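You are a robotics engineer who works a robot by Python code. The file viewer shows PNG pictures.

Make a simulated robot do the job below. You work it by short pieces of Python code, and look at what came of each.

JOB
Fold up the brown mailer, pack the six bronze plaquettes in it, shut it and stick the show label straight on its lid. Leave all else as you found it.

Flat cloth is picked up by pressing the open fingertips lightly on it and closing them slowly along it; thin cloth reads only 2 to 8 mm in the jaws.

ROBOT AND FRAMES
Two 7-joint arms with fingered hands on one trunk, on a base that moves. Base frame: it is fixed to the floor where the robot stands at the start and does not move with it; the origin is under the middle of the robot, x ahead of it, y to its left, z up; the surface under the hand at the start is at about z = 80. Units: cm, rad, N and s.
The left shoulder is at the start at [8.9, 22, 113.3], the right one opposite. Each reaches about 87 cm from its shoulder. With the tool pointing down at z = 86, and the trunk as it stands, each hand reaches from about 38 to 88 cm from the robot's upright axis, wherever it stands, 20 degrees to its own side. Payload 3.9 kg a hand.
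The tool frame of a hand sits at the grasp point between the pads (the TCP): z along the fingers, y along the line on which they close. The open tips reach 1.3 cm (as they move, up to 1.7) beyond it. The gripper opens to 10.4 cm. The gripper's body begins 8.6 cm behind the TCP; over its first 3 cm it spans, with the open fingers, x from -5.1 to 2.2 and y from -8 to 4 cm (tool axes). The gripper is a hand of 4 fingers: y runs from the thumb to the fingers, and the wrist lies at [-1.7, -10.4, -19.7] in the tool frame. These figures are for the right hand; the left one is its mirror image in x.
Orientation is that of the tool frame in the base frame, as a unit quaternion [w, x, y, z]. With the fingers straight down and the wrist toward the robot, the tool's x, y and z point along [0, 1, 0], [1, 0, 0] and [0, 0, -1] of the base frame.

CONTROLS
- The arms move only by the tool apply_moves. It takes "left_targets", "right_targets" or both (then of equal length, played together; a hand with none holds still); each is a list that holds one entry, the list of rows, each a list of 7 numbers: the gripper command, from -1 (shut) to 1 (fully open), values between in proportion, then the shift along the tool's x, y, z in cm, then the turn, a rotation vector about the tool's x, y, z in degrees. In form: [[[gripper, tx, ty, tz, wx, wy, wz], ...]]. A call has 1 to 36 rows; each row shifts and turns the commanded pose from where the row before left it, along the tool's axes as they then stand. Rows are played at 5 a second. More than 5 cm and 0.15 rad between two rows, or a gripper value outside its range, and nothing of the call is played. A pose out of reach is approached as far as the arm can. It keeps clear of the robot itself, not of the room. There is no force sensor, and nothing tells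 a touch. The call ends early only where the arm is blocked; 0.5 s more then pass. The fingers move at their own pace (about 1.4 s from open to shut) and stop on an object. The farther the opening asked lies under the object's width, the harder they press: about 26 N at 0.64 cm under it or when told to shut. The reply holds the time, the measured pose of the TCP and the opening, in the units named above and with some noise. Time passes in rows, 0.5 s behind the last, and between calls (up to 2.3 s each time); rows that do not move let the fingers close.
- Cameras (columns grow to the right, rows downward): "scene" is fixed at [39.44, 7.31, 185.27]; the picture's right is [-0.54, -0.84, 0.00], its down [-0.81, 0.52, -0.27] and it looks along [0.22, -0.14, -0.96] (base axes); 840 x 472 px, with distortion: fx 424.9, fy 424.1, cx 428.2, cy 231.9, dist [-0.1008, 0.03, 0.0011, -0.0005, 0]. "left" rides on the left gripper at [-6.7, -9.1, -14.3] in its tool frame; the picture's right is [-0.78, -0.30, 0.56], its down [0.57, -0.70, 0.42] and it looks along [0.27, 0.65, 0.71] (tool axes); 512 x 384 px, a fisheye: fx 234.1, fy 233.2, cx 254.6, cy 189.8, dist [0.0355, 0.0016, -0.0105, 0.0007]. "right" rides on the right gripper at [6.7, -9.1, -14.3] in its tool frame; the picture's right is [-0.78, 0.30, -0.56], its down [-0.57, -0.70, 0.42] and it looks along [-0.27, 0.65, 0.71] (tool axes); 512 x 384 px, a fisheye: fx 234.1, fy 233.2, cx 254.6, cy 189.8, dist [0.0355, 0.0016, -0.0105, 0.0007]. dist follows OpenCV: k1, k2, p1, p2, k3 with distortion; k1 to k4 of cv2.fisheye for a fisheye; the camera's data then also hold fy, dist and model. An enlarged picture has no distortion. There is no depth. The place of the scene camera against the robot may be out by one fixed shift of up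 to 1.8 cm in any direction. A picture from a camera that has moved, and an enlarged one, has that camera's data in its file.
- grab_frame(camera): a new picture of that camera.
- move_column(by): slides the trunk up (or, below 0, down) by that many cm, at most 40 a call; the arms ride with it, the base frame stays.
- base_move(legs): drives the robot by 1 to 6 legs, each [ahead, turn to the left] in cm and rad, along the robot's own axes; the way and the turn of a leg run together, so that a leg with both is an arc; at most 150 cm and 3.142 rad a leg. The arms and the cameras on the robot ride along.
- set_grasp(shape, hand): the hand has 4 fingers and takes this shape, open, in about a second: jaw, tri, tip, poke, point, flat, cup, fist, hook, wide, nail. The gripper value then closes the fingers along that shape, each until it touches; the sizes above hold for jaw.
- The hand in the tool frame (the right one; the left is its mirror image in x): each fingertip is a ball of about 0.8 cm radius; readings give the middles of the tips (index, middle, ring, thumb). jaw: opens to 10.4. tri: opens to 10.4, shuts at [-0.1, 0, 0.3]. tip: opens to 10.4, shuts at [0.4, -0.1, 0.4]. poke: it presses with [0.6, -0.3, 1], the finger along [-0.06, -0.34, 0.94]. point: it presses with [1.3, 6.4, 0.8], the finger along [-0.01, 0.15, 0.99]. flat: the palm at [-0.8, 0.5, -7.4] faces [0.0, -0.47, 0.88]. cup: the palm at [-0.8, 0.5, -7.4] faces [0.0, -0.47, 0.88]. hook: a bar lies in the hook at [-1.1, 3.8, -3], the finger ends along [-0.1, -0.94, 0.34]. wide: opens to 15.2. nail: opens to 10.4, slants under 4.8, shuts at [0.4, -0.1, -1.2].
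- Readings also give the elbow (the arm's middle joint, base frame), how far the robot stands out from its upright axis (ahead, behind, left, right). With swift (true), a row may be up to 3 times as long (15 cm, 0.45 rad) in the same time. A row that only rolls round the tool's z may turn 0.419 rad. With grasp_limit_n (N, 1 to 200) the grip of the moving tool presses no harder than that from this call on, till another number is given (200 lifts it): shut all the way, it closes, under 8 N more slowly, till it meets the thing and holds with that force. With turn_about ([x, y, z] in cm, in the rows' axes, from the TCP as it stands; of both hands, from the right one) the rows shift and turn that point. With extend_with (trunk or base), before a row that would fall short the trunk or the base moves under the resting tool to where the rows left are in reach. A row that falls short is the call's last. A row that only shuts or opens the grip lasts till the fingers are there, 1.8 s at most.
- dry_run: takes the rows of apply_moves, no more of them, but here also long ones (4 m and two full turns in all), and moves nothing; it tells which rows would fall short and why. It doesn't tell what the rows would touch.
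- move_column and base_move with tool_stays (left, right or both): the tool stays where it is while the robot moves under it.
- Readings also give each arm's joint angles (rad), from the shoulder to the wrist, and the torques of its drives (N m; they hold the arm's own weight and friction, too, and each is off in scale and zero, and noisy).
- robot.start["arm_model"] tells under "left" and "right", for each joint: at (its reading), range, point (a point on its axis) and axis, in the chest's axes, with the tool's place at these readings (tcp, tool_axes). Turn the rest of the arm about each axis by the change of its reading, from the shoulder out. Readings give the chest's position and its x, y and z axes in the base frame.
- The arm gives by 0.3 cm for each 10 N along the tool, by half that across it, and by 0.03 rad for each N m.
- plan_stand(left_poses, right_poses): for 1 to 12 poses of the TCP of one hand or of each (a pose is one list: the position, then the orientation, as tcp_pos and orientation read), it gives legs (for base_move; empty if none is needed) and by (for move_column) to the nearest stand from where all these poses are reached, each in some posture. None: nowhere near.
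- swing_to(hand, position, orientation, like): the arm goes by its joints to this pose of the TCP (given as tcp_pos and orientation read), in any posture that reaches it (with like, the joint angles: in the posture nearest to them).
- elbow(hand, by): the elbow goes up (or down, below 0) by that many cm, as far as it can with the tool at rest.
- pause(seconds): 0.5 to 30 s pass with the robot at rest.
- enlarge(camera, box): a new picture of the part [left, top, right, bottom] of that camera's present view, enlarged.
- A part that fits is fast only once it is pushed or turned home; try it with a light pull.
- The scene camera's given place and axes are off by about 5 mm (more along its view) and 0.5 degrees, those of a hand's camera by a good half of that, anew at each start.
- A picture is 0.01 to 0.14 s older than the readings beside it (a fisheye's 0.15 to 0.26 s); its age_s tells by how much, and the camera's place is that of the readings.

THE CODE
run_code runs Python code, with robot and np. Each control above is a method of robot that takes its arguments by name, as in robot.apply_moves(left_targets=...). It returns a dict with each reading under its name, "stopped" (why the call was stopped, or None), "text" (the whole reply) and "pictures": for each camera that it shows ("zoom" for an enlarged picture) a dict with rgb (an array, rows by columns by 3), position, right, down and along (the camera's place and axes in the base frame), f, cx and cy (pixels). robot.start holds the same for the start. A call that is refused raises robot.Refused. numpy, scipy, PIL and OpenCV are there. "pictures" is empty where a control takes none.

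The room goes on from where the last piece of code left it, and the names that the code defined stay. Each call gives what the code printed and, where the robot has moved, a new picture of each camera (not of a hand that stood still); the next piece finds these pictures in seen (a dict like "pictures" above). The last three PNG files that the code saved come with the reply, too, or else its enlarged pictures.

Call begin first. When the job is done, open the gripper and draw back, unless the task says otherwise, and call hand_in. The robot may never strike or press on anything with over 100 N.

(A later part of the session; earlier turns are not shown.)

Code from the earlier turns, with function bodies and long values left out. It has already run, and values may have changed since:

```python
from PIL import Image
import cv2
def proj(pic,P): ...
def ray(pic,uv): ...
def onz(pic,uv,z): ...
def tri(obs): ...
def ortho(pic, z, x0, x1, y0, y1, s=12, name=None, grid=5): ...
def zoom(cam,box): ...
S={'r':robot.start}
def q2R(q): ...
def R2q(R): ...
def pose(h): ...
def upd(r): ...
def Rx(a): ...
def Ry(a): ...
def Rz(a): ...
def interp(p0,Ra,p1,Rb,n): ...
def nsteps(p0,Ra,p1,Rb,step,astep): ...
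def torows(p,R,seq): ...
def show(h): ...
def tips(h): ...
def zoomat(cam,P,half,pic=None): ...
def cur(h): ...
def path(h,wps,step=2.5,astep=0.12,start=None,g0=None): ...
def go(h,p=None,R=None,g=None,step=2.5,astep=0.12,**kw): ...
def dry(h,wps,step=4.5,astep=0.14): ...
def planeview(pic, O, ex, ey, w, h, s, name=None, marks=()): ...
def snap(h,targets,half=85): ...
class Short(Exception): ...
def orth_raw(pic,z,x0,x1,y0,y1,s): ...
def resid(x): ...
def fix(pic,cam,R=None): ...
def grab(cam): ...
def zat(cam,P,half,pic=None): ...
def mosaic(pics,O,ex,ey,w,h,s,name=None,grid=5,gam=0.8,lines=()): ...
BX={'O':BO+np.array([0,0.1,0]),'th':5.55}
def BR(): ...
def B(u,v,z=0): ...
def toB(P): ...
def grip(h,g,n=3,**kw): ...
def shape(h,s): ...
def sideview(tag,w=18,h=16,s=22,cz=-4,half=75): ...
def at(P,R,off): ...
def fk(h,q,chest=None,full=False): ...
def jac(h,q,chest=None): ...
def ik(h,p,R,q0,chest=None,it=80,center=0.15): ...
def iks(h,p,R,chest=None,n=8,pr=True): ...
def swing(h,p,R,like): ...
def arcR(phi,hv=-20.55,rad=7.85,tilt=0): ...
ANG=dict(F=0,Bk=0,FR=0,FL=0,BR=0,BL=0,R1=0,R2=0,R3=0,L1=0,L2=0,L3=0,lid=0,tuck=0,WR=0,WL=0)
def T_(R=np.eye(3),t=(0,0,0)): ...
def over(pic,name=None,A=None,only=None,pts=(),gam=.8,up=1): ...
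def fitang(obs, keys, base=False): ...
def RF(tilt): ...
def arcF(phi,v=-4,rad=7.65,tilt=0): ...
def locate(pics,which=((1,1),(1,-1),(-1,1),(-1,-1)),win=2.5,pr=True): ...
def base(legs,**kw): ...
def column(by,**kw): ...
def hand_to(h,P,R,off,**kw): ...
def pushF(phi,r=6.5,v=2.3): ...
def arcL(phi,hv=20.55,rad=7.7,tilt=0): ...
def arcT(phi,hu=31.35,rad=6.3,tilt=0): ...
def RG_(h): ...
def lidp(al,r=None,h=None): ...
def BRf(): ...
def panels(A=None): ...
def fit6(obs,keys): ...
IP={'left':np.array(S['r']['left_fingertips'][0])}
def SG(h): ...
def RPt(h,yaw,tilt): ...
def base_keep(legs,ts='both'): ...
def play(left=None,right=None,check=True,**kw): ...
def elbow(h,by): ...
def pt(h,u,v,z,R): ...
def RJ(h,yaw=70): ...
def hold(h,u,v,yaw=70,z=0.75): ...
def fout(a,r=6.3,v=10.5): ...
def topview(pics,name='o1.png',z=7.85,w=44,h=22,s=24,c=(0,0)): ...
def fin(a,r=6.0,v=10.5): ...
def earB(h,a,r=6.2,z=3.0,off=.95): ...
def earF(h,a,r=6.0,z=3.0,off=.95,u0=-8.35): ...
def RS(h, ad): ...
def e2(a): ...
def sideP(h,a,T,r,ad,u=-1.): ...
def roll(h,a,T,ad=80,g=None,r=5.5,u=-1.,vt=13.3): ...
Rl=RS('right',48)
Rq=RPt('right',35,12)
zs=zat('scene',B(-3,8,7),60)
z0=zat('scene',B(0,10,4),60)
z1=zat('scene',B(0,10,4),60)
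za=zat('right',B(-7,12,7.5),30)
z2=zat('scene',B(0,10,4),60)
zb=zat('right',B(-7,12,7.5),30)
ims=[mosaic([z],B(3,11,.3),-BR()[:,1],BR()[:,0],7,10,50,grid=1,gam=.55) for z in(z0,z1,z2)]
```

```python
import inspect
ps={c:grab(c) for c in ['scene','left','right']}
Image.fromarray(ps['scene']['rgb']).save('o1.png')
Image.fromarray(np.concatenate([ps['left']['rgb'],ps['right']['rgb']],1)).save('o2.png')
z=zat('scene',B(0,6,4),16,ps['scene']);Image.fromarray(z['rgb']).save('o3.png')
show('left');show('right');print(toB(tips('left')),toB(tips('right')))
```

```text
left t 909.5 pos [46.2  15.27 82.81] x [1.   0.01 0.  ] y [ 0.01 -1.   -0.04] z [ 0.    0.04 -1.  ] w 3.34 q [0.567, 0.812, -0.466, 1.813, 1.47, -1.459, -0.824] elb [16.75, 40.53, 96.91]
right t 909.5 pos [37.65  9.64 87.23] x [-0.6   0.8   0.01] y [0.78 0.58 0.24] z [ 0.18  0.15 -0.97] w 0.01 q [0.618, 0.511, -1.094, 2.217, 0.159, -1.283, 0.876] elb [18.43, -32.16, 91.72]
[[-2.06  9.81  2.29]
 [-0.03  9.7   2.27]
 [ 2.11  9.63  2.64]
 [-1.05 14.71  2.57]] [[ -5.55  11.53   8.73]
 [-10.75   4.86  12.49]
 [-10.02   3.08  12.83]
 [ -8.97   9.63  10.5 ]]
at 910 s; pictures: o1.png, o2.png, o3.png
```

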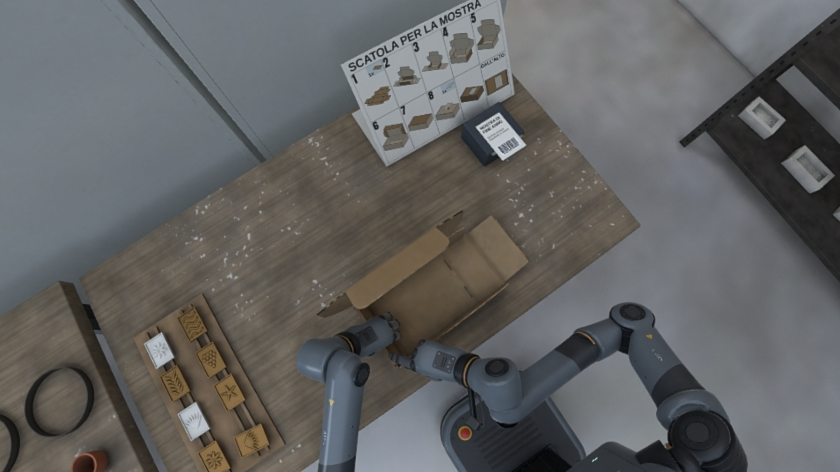

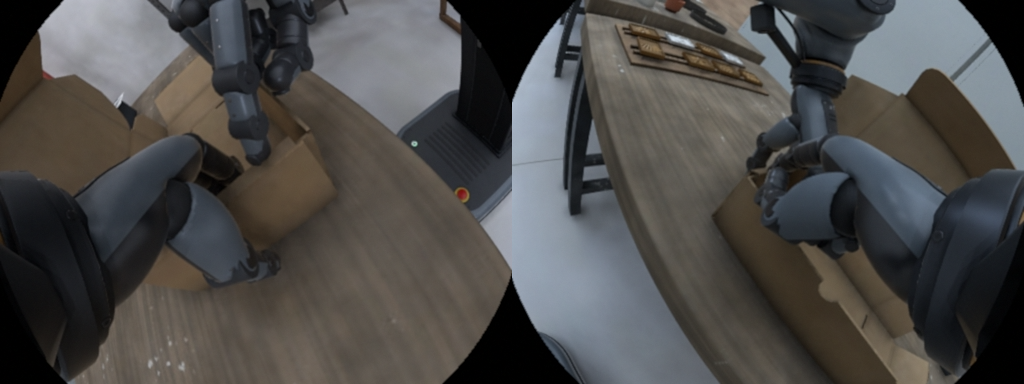

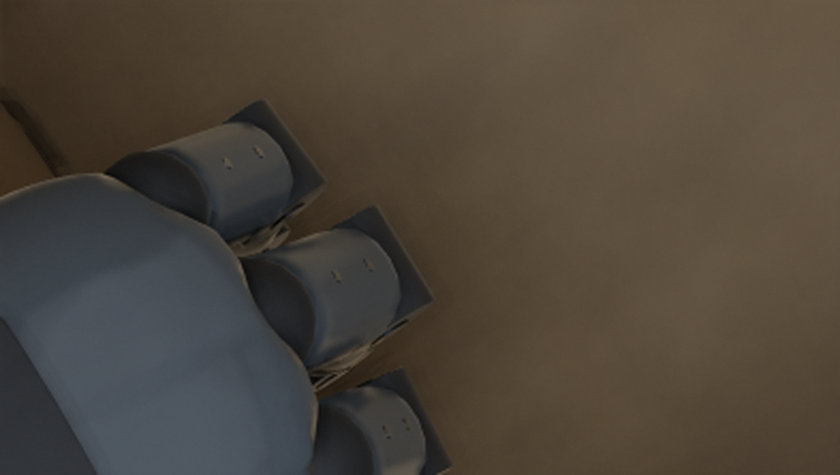

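```python
ANG.update(L1=90,L2=90,L3=75)
z1=zat('left',B(-6.5,12,8),45);z2=zat('right',B(-7,12,7.5),45)
Image.fromarray(over(z1,only=['F','L1','L2','L3'],pts=[tips('right')[0]])).save('o1.png')
Image.fromarray(over(z2,only=['F','L1','L2','L3'],pts=[tips('right')[0]])).save('o2.png')
```

```text
at 910 s; pictures: o1.png, o2.png
```

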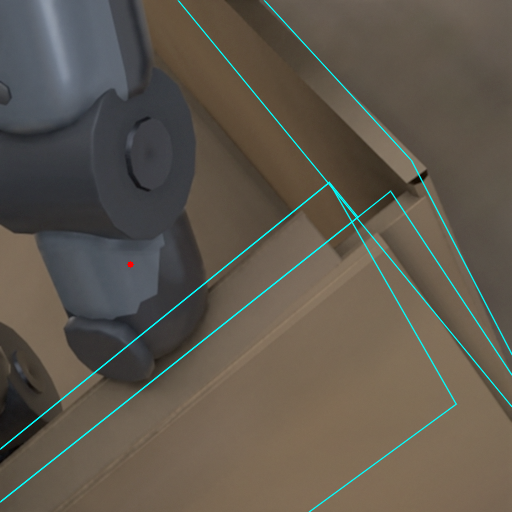

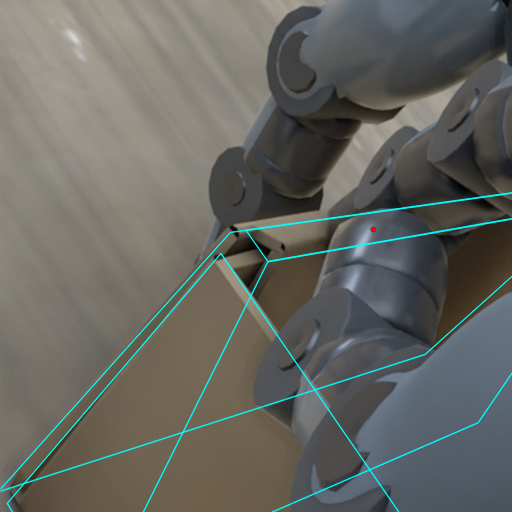

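```python
Rq=RPt('right',35,12)
go('right',*pt('right',-5.8,11.5,9.6,Rq),step=.6,quiet=True)
go('right',*pt('right',-9,10.5,11,Rq),step=1.5,quiet=True)
print(toB(tips('left')).round(2).tolist())
ims=[]
for F in (1,2,3,5,8,12,18):
    r=grip('left',-1,6,grasp_limit_n=F,quiet=True)
    print(F,S['r']['time'],toB(tips('left')).round(2).tolist())
    z=zat('right',B(-7.5,12,7.3),22)
    ims.append(cv2.resize(over(z,only=[]),(384,384)))
ims.append(ims[-1]*0)
Image.fromarray(np.concatenate([np.concatenate(ims[:4],1),np.concatenate(ims[4:],1)],0)).save('o1.png')
```

```text
[[-1.77, 9.88, 2.33], [0.19, 9.69, 2.22], [2.33, 9.62, 2.59], [-0.83, 14.7, 2.53]]
Traceback (most recent call last):
  File "code114", line 7, in <module>
    r=grip('left',-1,6,grasp_limit_n=F,quiet=True)
  File "code18", line 4, in grip
    def grip(h,g,n=3,**kw): return play(**{h:path(h,[(None,None,g,1),(None,None,g,n)])},quiet=True,**kw)
                                   ~~~~^^^^^^^^^^^^^^^^^^^^^^^^^^^^^^^^^^^^^^^^^^^^^^^^^^^^^^^^^^^^^^^^^
TypeError: play() got multiple values for keyword argument 'quiet'
at 912 s; pictures: scene, right
```

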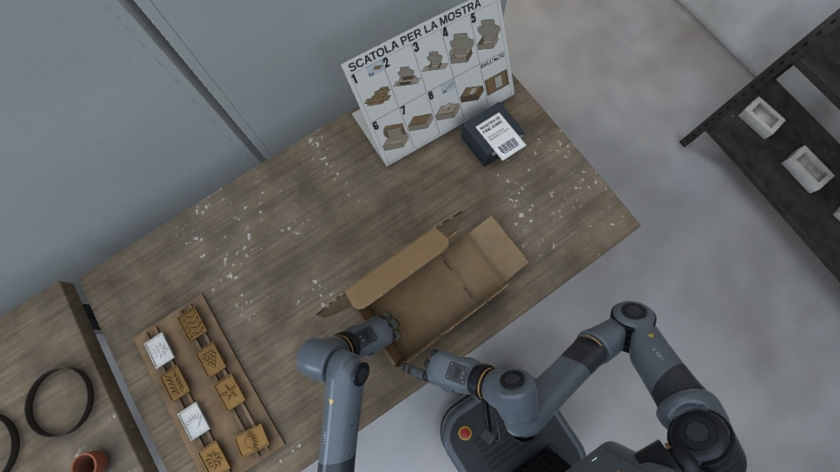

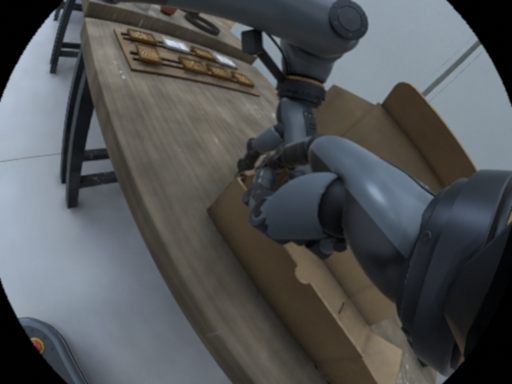

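```python
print(toB(seen['right']['position']))
Rv=RPt('right',12,25)
pc=at(B(-29,10.5,17),Rv,[6.7,-9.1,-14.3])
print(toB(pc),toB(pc+Rv@IP['right']),pc+Rv@[-1.7,-10.4,-19.7])
try:
    go('right',pc,Rv,quiet=True)
except Short: pass
show('right')
z=zat('right',B(-7.5,12,7.3),30);Image.fromarray(over(z,only=[])).save('o1.png')
```

```text
[-26.57   4.5   21.89]
[-13.63   6.92   7.89] [-8.31  9.45 10.58] [ 17.05   3.54 101.34]
right t 913.0 pos [33.92  9.45 88.06] x [-0.24  0.97 -0.  ] y [0.88 0.22 0.42] z [ 0.41  0.1  -0.91] w 0.0 q [0.545, 0.361, -1.332, 2.196, -0.44, -1.6, 1.253] elb [16.15, -28.47, 88.78]
at 913 s; pictures: scene, right, o1.png
```

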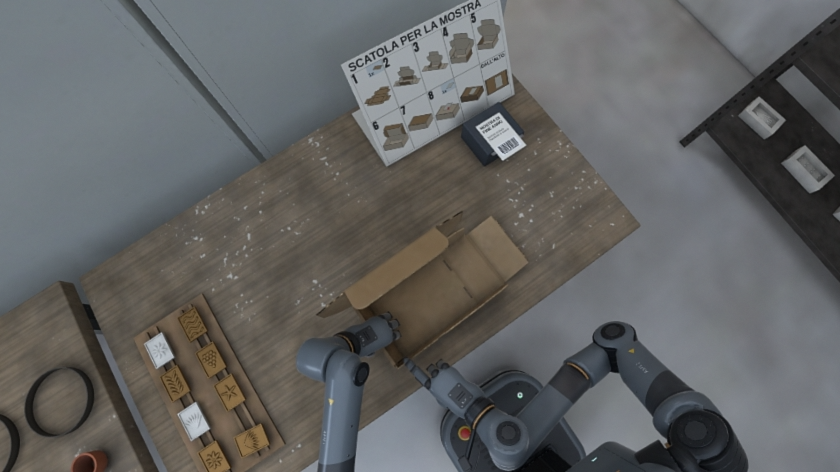

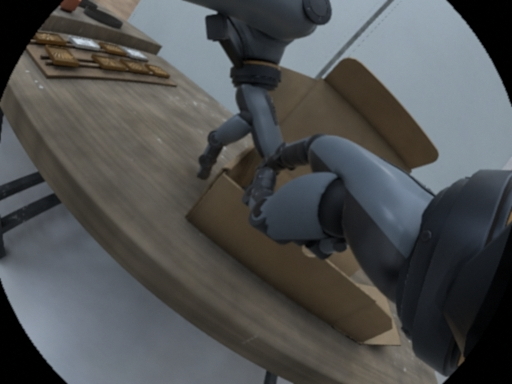

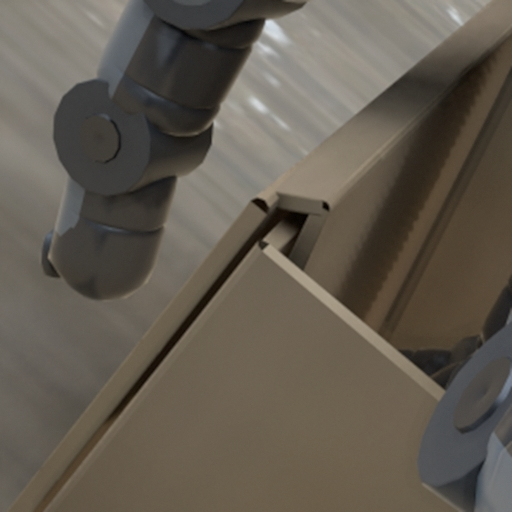

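```python
def prof(u=-7.65,cam='right',s=90,sv=1):
    z=zat(cam,B(u,12*sv,7.6),26)
    return mosaic([z],B(u,11.9*sv,7.7),-BR()[:,1],np.array([0,0,1.]),3.2,3.2,s,grid=0,gam=.7)
ims=[prof()]
for F in (1,2,3,5,8,12,18):
    r=grip('left',-1,6,grasp_limit_n=F)
    print(F,S['r']['time'],toB(tips('left')).round(2).tolist())
    ims.append(prof())
Image.fromarray(np.concatenate([np.concatenate(ims[:4],1),np.concatenate(ims[4:],1)],0)).save('o1.png')
```

```text
1 915.9 [[-1.96, 9.89, 2.37], [0.06, 10.13, 2.4], [2.14, 10.35, 2.76], [-0.92, 14.2, 2.65]]
2 917.4 [[-1.87, 10.2, 2.37], [0.07, 10.16, 2.4], [2.15, 10.37, 2.73], [-0.92, 14.0, 2.58]]
3 918.9 [[-1.94, 10.42, 2.38], [0.14, 10.58, 2.34], [2.16, 10.36, 2.72], [-0.94, 13.82, 2.72]]
5 920.4 [[-1.78, 10.63, 2.45], [0.12, 10.78, 2.47], [2.16, 10.36, 2.73], [-0.87, 13.41, 2.81]]
8 921.9 [[-1.71, 10.83, 2.55], [0.11, 10.83, 2.52], [2.1, 10.49, 2.77], [-0.87, 13.21, 2.82]]
12 923.4 [[-1.83, 10.98, 2.52], [0.14, 11.08, 2.51], [2.14, 10.59, 2.78], [-0.98, 13.12, 2.81]]
18 924.9 [[-1.83, 10.98, 2.53], [0.14, 11.08, 2.52], [2.23, 11.0, 2.93], [-0.9, 12.97, 2.68]]
at 925 s; pictures: scene, left, o1.png
```

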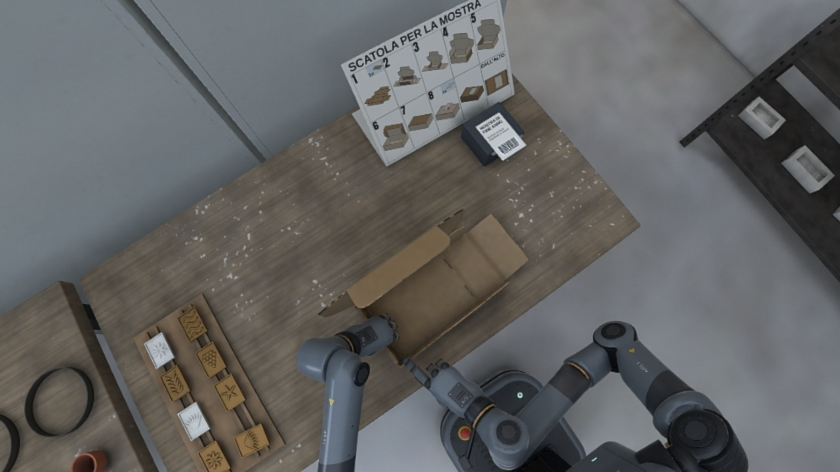

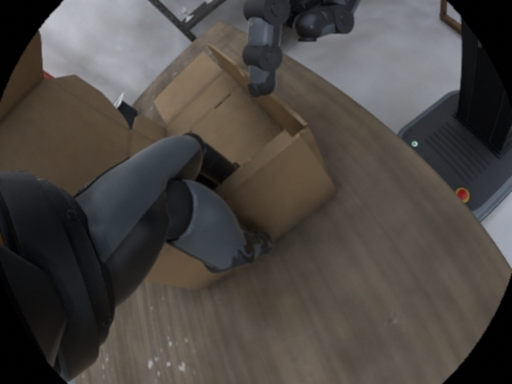

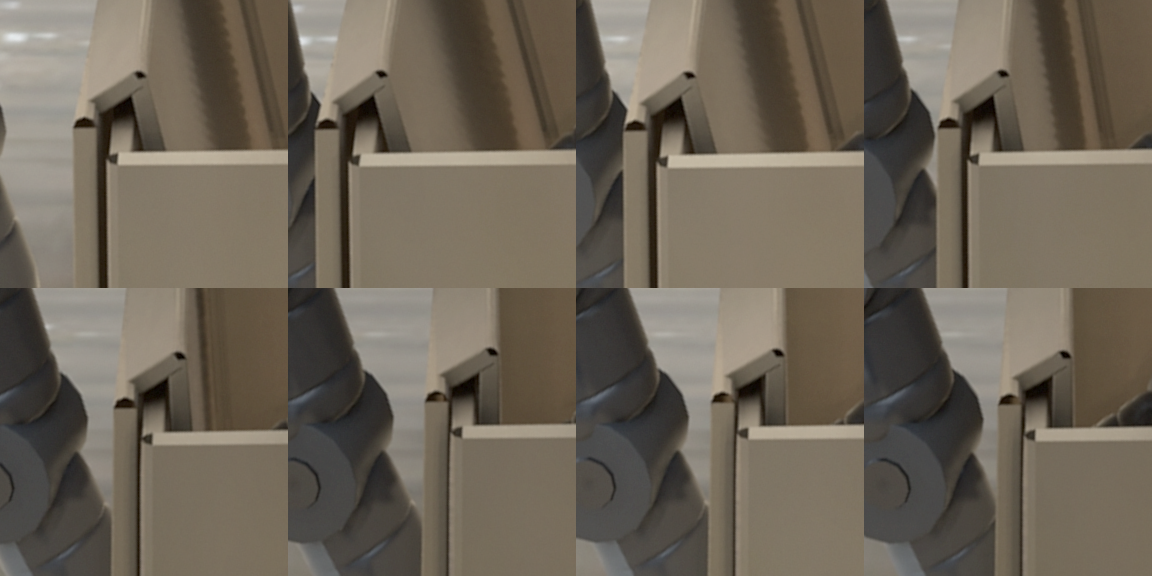

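```python
ims=[prof()]
for g in (-.6,-.4,-.2,0,.2,.5,.8):
    r=grip('left',g,3,grasp_limit_n=10)
    print(g,S['r']['time'],toB(tips('left')).round(2).tolist())
    ims.append(prof())
Image.fromarray(np.concatenate([np.concatenate(ims[:4],1),np.concatenate(ims[4:],1)],0)).save('o1.png')
```

```text
-0.6 926.7 [[-1.81, 10.42, 2.45], [0.11, 10.48, 2.52], [2.12, 10.6, 2.91], [-0.73, 13.56, 2.73]]
-0.4 928.0 [[-1.86, 9.91, 2.41], [0.12, 9.89, 2.36], [2.06, 10.06, 2.78], [-0.82, 14.72, 2.7]]
-0.2 929.5 [[-1.88, 9.49, 2.37], [0.06, 9.52, 2.38], [2.19, 9.31, 2.77], [-0.83, 15.22, 2.73]]
0 930.9 [[-2.0, 8.94, 2.3], [0.03, 8.87, 2.36], [2.18, 8.84, 2.71], [-0.89, 15.83, 2.73]]
0.2 932.1 [[-2.03, 8.57, 2.27], [0.13, 8.46, 2.29], [2.24, 8.5, 2.73], [-0.81, 16.15, 2.77]]
0.5 933.5 [[-2.17, 7.79, 2.27], [0.08, 7.75, 2.27], [2.34, 7.7, 2.72], [-0.83, 17.11, 2.81]]
0.8 934.9 [[-2.28, 7.01, 2.31], [0.02, 6.98, 2.29], [2.39, 6.81, 2.62], [-0.79, 17.82, 2.76]]
at 935 s; pictures: scene, left, o1.png
```

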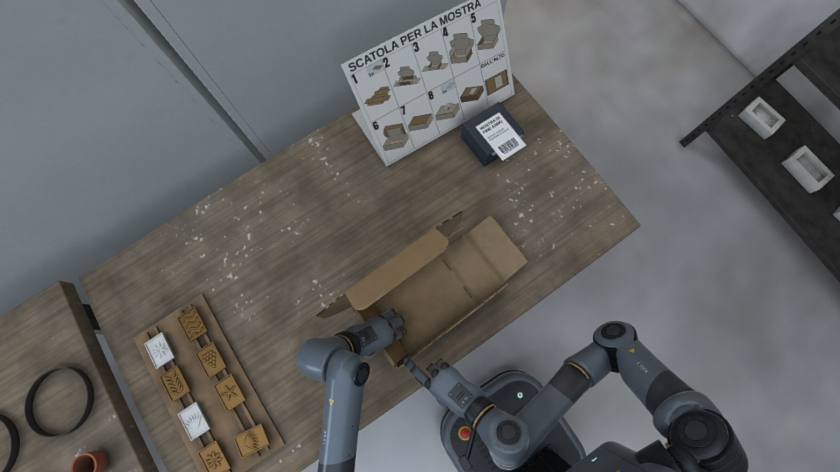

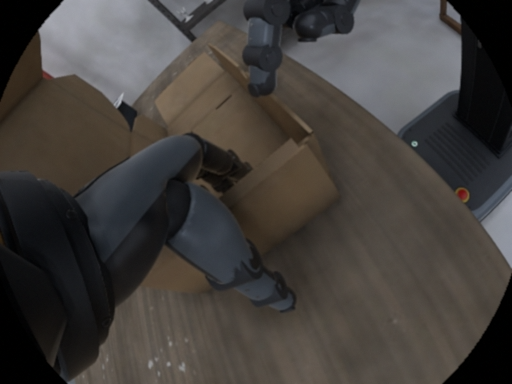

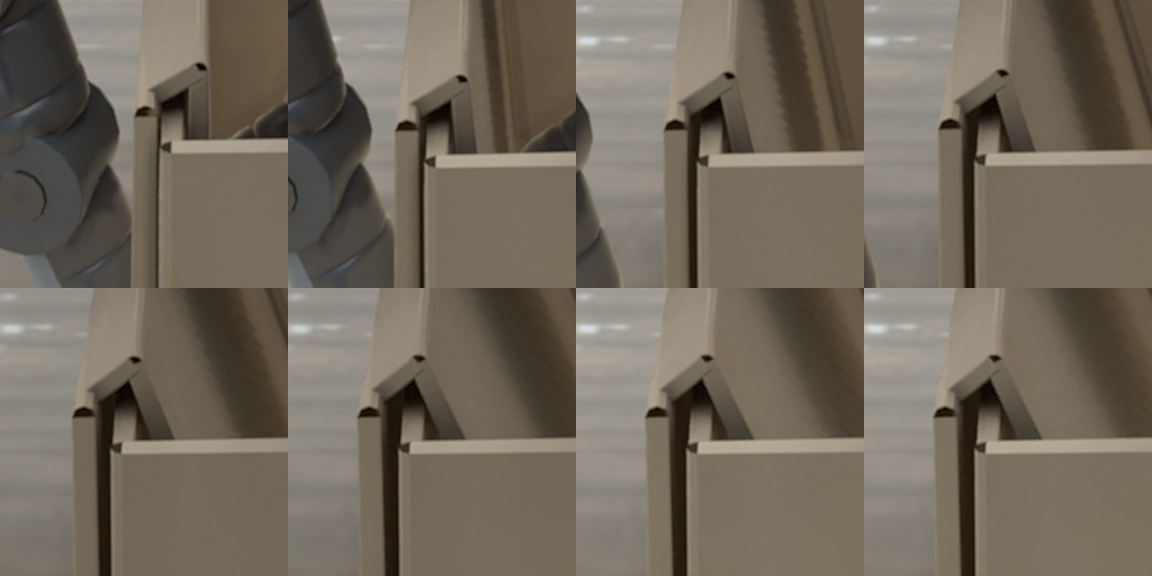

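```python
p,R=cur('left')
go('left',p+[0,0,8],step=1.2,quiet=True)
go('left',B(-3,17,15),quiet=True)
shape('left','point')
Rl=RPt('left',75,-10)
go('left',*pt('left',-2,11.9,11,Rl),quiet=True)
show('left');print(toB(tips('left')))
ps={c:grab(c) for c in ['scene','left','right']}
zs=zat('scene',B(0,0,0),70,ps['scene'])
locate([zs],which=((1,-1),(-1,-1)))
ANG.update(L1=90,L2=50,L3=102)
Image.fromarray(over(zs,only=['floor','F','Bk','L1','L2','L3','R1','R3','slotR0','slotR1'])).save('o1.png')
z=zat('right',B(-4,12,8.5),40)
Image.fromarray(over(z,only=['L1','L2','F'],pts=[tips('left')[0]])).save('o2.png')
z=zat('left',B(0,12,8),90)
Image.fromarray(over(z,only=['L1','L2','F','Bk'],pts=[tips('left')[0]])).save('o3.png')
```

```text
left t 940.5 pos [44.75 21.08 92.05] x [0.96 0.29 0.  ] y [ 0.29 -0.94 -0.18] z [-0.05  0.17 -0.98] w 0.0 q [0.579, 1.002, -0.323, 2.004, 1.484, -1.576, -0.443] elb [15.73, 44.39, 101.17]
[[-1.99 11.84 10.92]
 [-1.19 18.2  17.7 ]
 [ 0.62 18.79 18.28]
 [-3.15 14.36 13.99]]
too few [[ -4.2  -11.72]] [[ -3.15 -11.45]]
at 940 s; pictures: scene, left, o1.png, o2.png, o3.png
```

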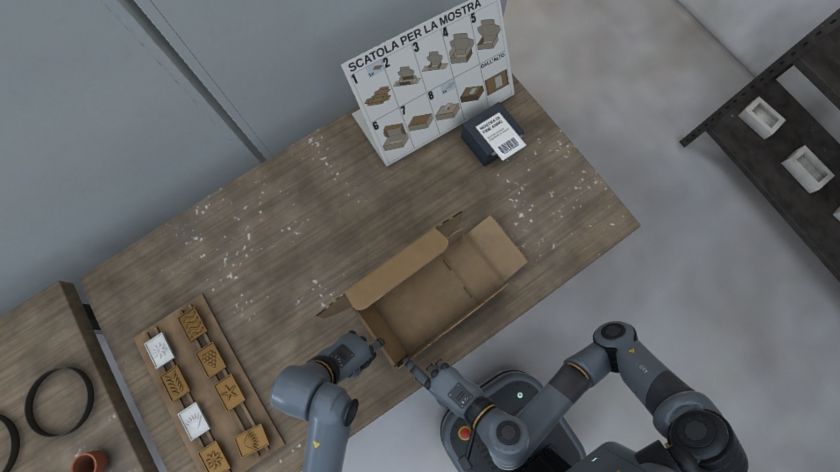

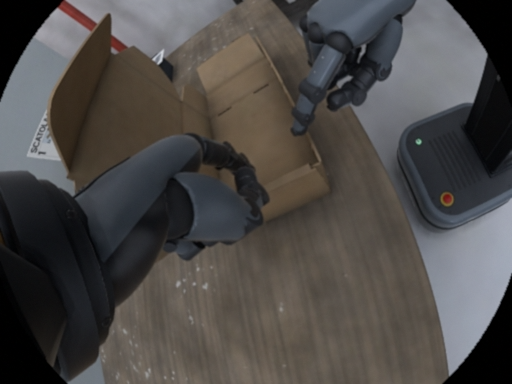

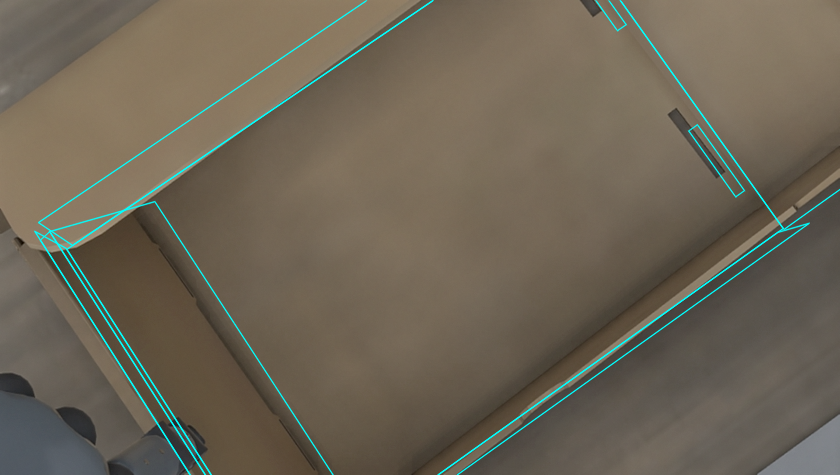

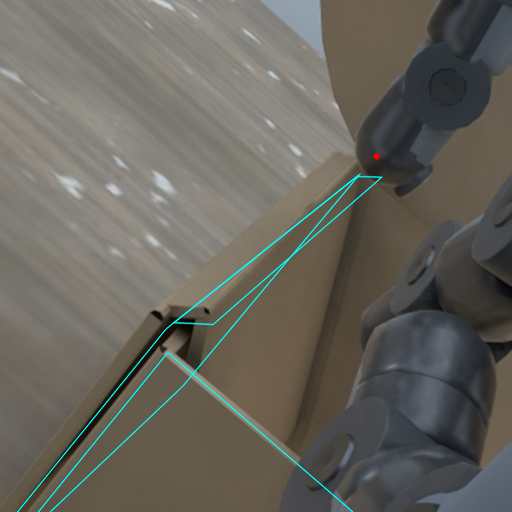

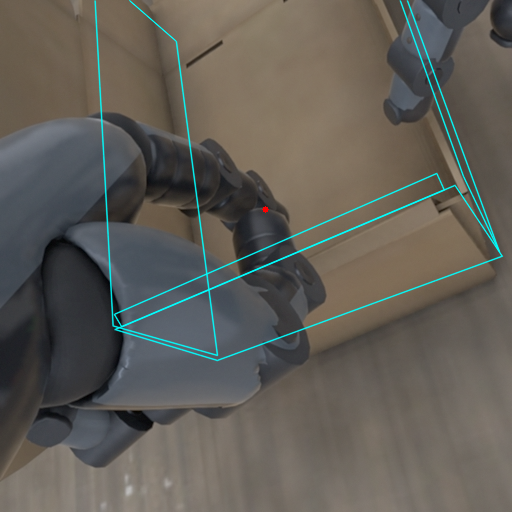

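```python
BX['O']=B(.55,.4,0);BX['th']+=2.5
def szooms():
    s=grab('scene')
    return [zat('scene',B(0,v,3),58,s) for v in (9,-9)]
zz=szooms()
def tv(zz,z,name=None,w=36,h=22,s=30,only=None,c=(0,0)):
    O=B(c[0],c[1],z)
    im=mosaic(zz,O,-BR()[:,1],BR()[:,0],w,h,s,grid=0,gam=.65).copy()
    for n,(M,P) in panels().items():
        if only is None or n not in only: continue
        Q=np.concatenate([np.linspace(P[i],P[i+1],3) for i in range(len(P)-1)])
        C=zz[0]['position'];Q=C+(Q-C)*((O[2]-C[2])/(Q[:,2]-C[2]))[:,None]
        q=toB(Q);xy=np.stack([(w/2-(q[:,1]-c[1]))*s,(h/2-(q[:,0]-c[0]))*s],1)
        cv2.polylines(im,[(xy*16-8).astype(np.int32)],False,(0,255,255),1,cv2.LINE_AA,4)
    if name: Image.fromarray(im).save(name)
    return im
tv(zz,.2,'o1.png',only=['floor','F','L1','L2','L3','slotR0','slotR1','R1']);
z=zat('right',B(-4,12,8.5),40)
Image.fromarray(over(z,only=['L1','L2','F'],pts=[tips('left')[0]])).save('o2.png')
z=zat('left',B(-4,12,8),60)
Image.fromarray(over(z,only=['L1','L2','F','Bk'],pts=[tips('left')[0]])).save('o3.png')
```

```text
at 940 s; pictures: o1.png, o2.png, o3.png
```

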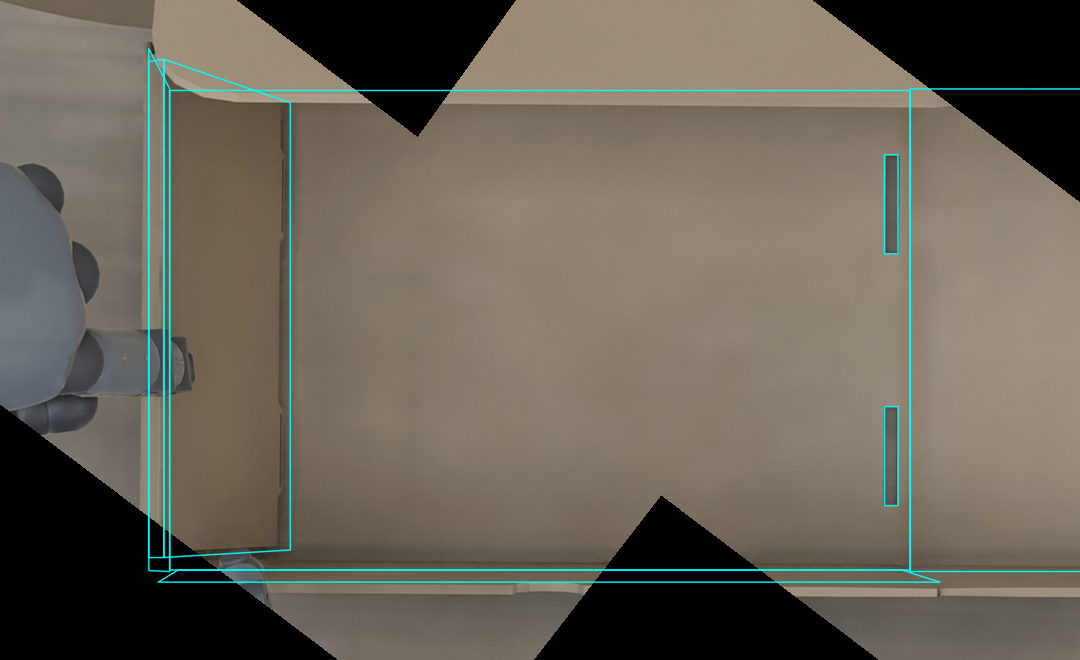

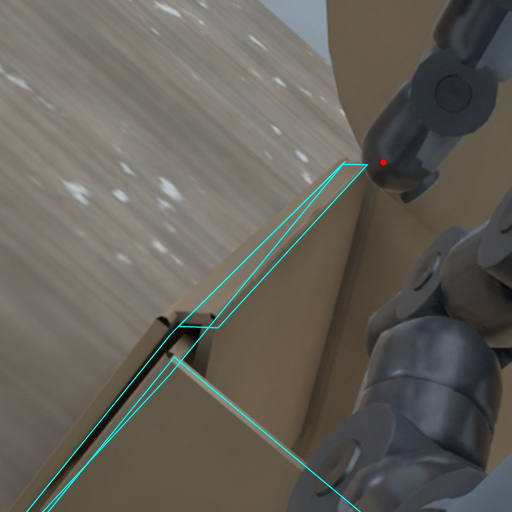

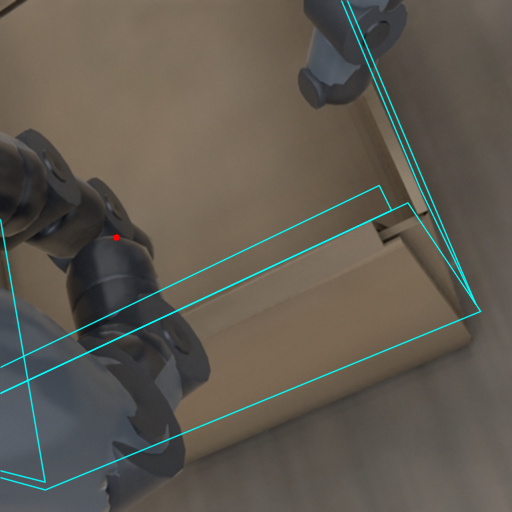

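```python
Rl=RPt('left',75,-11)
IP['left']=np.array(S['r']['left_fingertips'][0]);print(IP)
def frc(h):
    p,R=pose(h);pc,Rc=cur(h);d=Rc.T@(p-pc)
    return Rc@(d/np.array([.015,.015,.03]))
ims=[prof()]
go('left',*pt('left',-2,11.92,9.8,Rl),step=.8,quiet=True)
for zc in (9.2,8.8,8.4,8.0,7.7,7.4):
    go('left',*pt('left',-2,11.92,zc,Rl),step=.2,quiet=True)
    print(zc,toB(tips('left'))[0],frc('left').round(0),S['r']['left_fingertips'][0])
    ims.append(prof())
    if frc('left')[2]>48: break
while len(ims)<8: ims.append(ims[0]*0)
Image.fromarray(np.concatenate([np.concatenate(ims[:4],1),np.concatenate(ims[4:],1)],0)).save('o1.png')
z=zat('right',B(-4,12,8.5),40)
Image.fromarray(over(z,only=[],pts=[tips('left')[0]])).save('o2.png')
```

```text
{'left': array([-1.3 ,  6.24,  0.04]), 'right': array([ 1.37,  6.33, -0.02])}
9.2 [-1.91 11.89  9.11] [ 6. -2. -4.] [-1.3, 6.24, 0.04]
8.8 [-2.06 11.77  8.8 ] [-9. -5.  0.] [-1.25, 6.35, 0.09]
8.4 [-1.95 11.56  8.81] [ -0. -11.   6.] [-1.31, 6.38, -0.09]
8.0 [-2.03 11.49  8.58] [ -4. -15.  10.] [-1.31, 6.38, -0.09]
7.7 [-2.09 11.98  7.72] [-9. -1. -3.] [-1.25, 6.17, -0.05]
7.4 [-2.2  11.84  7.26] [-15.  -5.  -7.] [-1.29, 6.27, -0.01]
at 946 s; pictures: scene, left, o1.png, o2.png
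```

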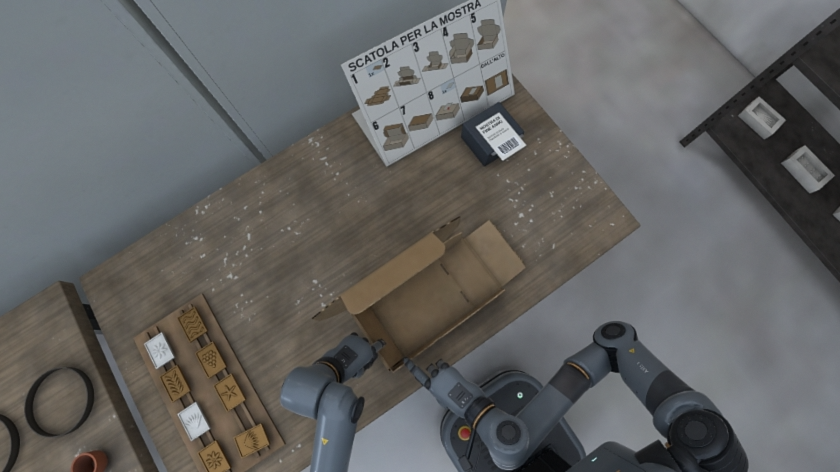

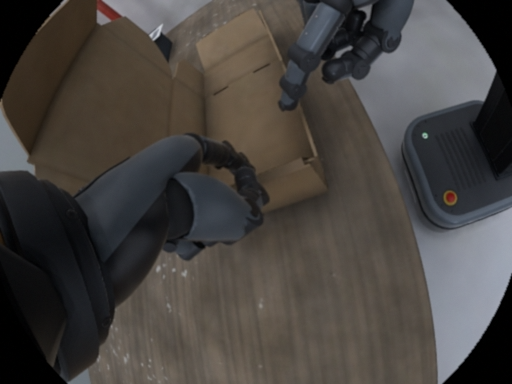

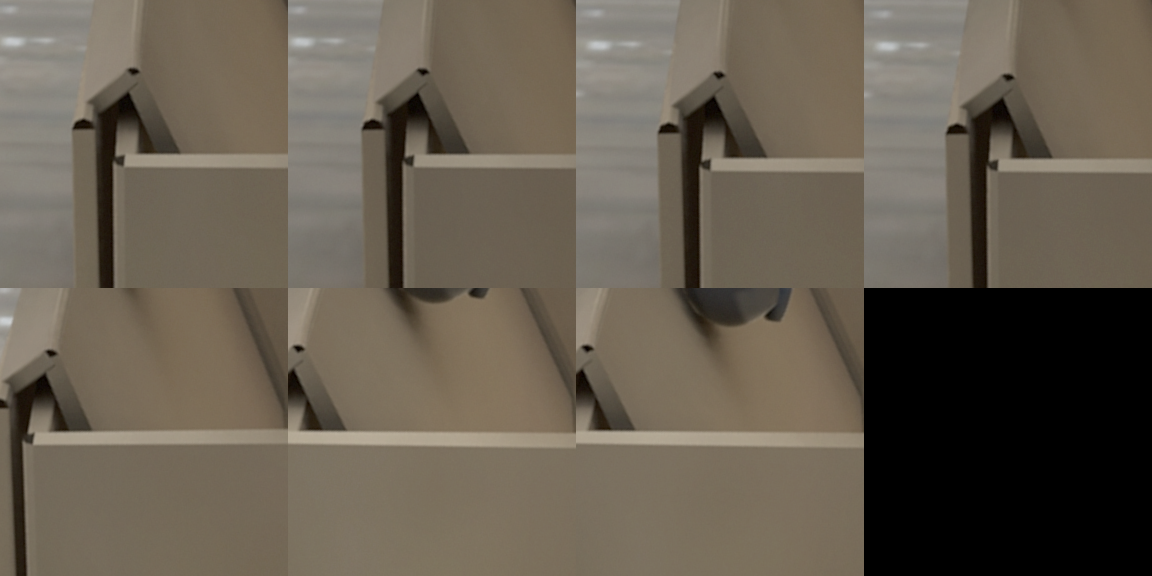

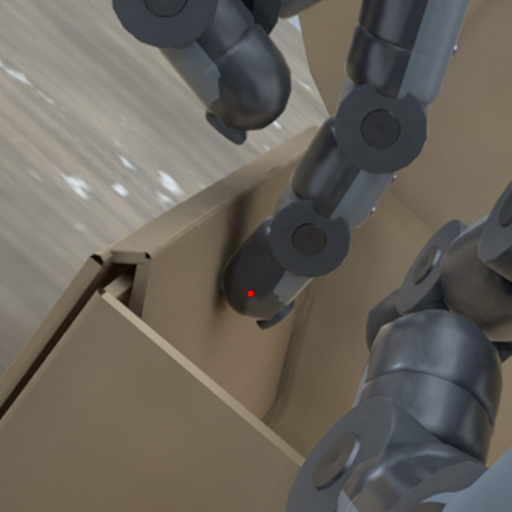

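```python
go('left',*pt('left',-2,11.2,8.5,Rl),step=.6,quiet=True)
go('left',*pt('left',-2,11.5,15,Rl),step=1.5,quiet=True)
go('left',B(-3,22,20),quiet=True)
shape('left','flat')
print(S['r']['left_fingertips'])
PALM={'left':np.array([.8,.5,-7.4]),'right':np.array([-.8,.5,-7.4])}
Rp=RPt('left',90,28)
print(Rp@[0,-.47,.88])
zz=szooms();locate(zz,which=((1,-1),(-1,-1)))
pp=at(B(-2,12,14),Rp,PALM['left'])
print(toB(pp),pp+Rp@[1.7,-10.4,-19.7], toB(pp+np.array(S['r']['left_fingertips'])@Rp.T))
dry('left',[(pp,Rp)])
tv(zz,.2,'o1.png',only=['floor','F','L1','L2','L3','slotR0','slotR1','R1']);
```

```text
[[-1.56, 9.25, -2.01], [1.12, 9.7, -1.1], [3.84, 8.77, -1.44], [-4.47, 5.29, -4.53]]
[-0.  0. -1.]
too few [[ -4.2  -11.72]] [[ -4.65 -10.4 ]]
[-2.8   8.97  7.23] [44.99 30.71 99.74] [[-4.36  1.74 13.35]
 [-1.68  0.92 12.76]
 [ 1.04  1.9  12.62]
 [-7.27  6.42 13.71]]
left every row is in reach
left fingertips at the last pose, as now bent (base frame): [[43.7, 4.9, 93.2], [46.5, 4.2, 92.6], [49.1, 5.4, 92.5], [40.5, 9.2, 93.6]]
at 951 s; pictures: scene, left, o1.png
```

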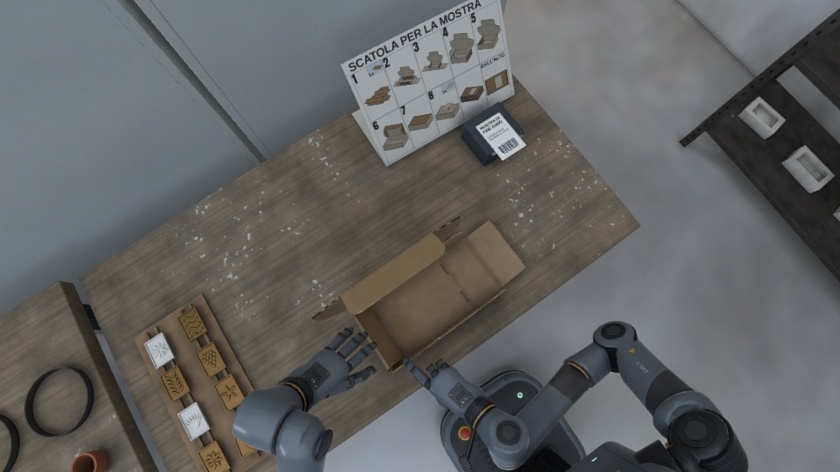

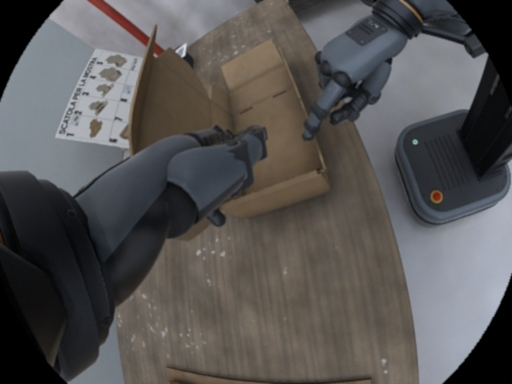

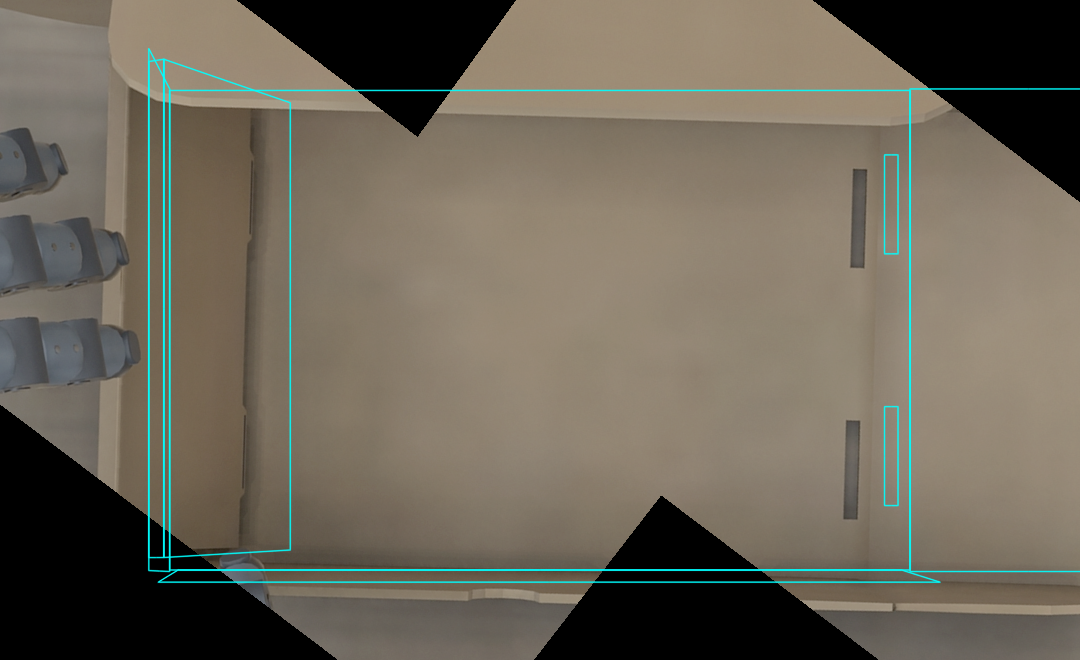

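```python
def szooms(vs=(12,0,-12),half=58):
    s=grab('scene')
    return [zat('scene',B(0,v,3),half,s) for v in vs]
zz=szooms();locate(zz,which=((1,-1),(-1,-1)))
shape('right','fist')
Rv=RPt('right',10,28)
pc=at(B(-29,11.5,14.5),Rv,[6.7,-9.1,-14.3])
print(toB(pc+np.array(S['r']['right_fingertips'])@Rv.T),pc+Rv@[-1.7,-10.4,-19.7])
Rp=RPt('left',90,28)
go('left',at(B(0,12,13),Rp,PALM['left']),Rp,quiet=True)
z=zat('right',B(-2,12,11),80)
Image.fromarray(over(z,only=['L1','L2','F'],pts=[pose('left')[0]+Rp@PALM['left']])).save('o2.png')
show('left');show('right');print(toB(tips('right')))
```

```text
moved [-0.15  1.19] -1.7 res [0. 0.] {'O': array([48.01,  4.67, 80.  ]), 'th': np.float64(2.8297695291926006), 'rx': 0, 'ry': 0, 'dz': 0}
[[-16.53   7.74  10.64]
 [-16.12   5.87  10.11]
 [-16.35   3.87  10.45]
 [-12.89   9.96   8.85]] [16.75  5.71 98.66]
left t 954.7 pos [46.6  13.57 86.16] x [ 1.    0.05 -0.  ] y [ 0.04 -0.88  0.47] z [ 0.02 -0.47 -0.88] w 0.0 q [0.396, 0.677, -0.155, 1.719, 1.789, -1.398, -1.045] elb [13.57, 39.0, 92.61]
right t 954.7 pos [33.95  9.49 87.99] x [-0.24  0.97  0.  ] y [0.88 0.22 0.42] z [ 0.41  0.1  -0.91] w 0.0 q [0.545, 0.363, -1.33, 2.196, -0.436, -1.597, 1.251] elb [15.78, -28.42, 88.86]
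[[-16.8    5.74  12.79]
 [-16.59   3.9   12.73]
 [-16.61   1.93  13.11]
 [-13.57   7.71  10.43]]
at 955 s; pictures: scene, left, o2.png
```

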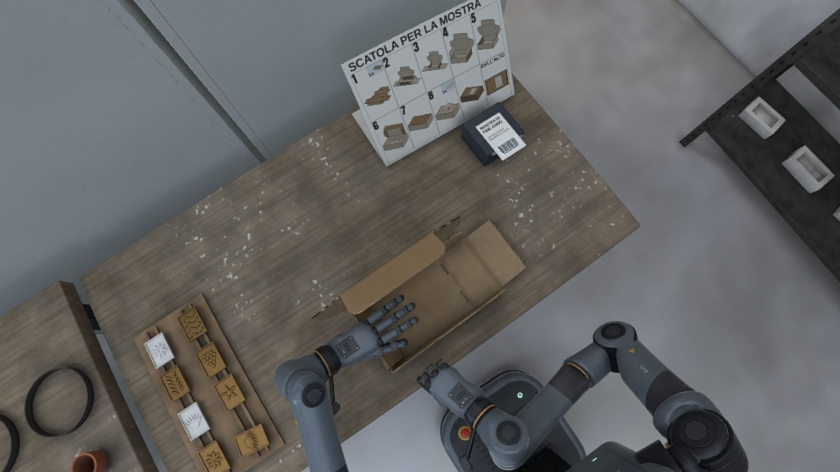

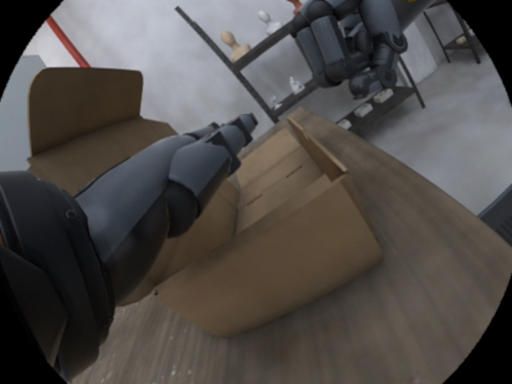

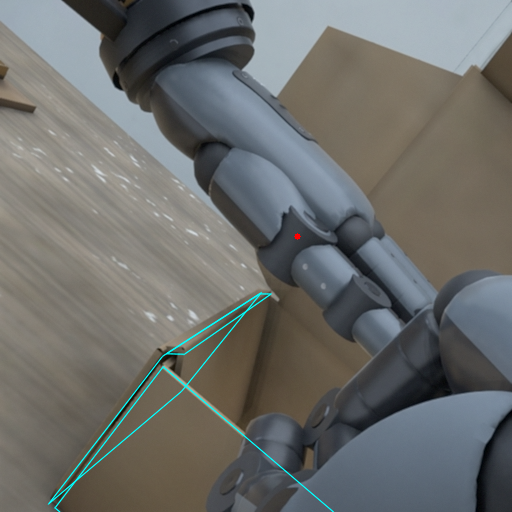

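```python
Rp=BR()@Ry(10)@BR().T@RPt('left',90,28)
print((Rp@[0,-.47,.88])@BR(), toB(at(B(0,12,9),Rp,PALM['left'])+np.array(S['r']['left_fingertips'])@Rp.T))
def palm(h): p,R=pose(h);return toB(p+R@PALM[h])
ims=[prof()]
go('left',at(B(0,12,10.5),Rp,PALM['left']),Rp,step=.8,quiet=True)
for zc in (10,9.5,9.0,8.5,8.0):
    go('left',at(B(0,12,zc),Rp,PALM['left']),Rp,step=.25,quiet=True)
    print(zc,palm('left'),frc('left').round(0),S['r']['left_fingertips'][3],S['r']['left_joint torques'] if 'left_joint torques' in S['r'] else '')
    ims.append(prof())
    if palm('left')[2]-zc>.7: break
while len(ims)<8: ims.append(ims[0]*0)
Image.fromarray(np.concatenate([np.concatenate(ims[:4],1),np.concatenate(ims[4:],1)],0)).save('o1.png')
z=zat('right',B(-4,12,8.5),50)
Image.fromarray(over(z,only=[])).save('o2.png')
z=zat('left',B(0,12,8.5),120)
Image.fromarray(over(z,only=[])).save('o3.png')
print(S['r'].keys())
```

```text
[-0.17  0.   -0.98] [[-2.29  1.66  9.19]
 [ 0.28  0.45  8.77]
 [ 3.01  1.56  8.34]
 [-4.85  6.26  9.83]]
10 [-0.11 11.84  9.86] [-6. -6. -4.] [-4.12, 5.56, -4.68] [14.53, 9.62, 6.92, 7.7, 0.63, 0.43, 0.26]
9.5 [-0.11 11.98  9.32] [-7.  2. -7.] [-4.12, 5.56, -4.68] [14.79, 9.63, 6.93, 7.74, 0.66, 0.44, 0.21]
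9.0 [-0.04 12.02  8.92] [-2.  3. -4.] [-4.12, 5.56, -4.68] [13.84, 9.81, 6.03, 7.03, 0.4, 0.29, 0.21]
8.5 [-0.21 11.96  8.77] [-15.  -3.  11.] [-4.21, 5.63, -4.7] [11.57, 10.03, 4.59, 5.93, -0.26, 0.27, -0.15]
8.0 [ 0.1  11.79  8.59] [  6. -15.  24.] [-4.12, 5.57, -4.65] [9.0, 11.0, 2.64, 3.62, -0.94, -0.55, -0.34]
dict_keys(['stopped', 'text', 'time', 'left_tcp_pos', 'left_orientation', 'left_width', 'left_shape', 'left_fingertips', 'left_joint angles', 'left_joint torques', 'left_elbow', 'right_tcp_pos', 'right_orientation', 'right_width', 'right_shape', 'right_fingertips', 'right_joint angles', 'right_joint torques', 'right_elbow', "left joints allow a turn about the tool's z of", 'trunk travel left (down, up)', 'robot x, y, heading', 'stands out', 'chest position', 'chest axes', 'pictures'])
at 960 s; pictures: scene, left, o1.png, o2.png, o3.png
```

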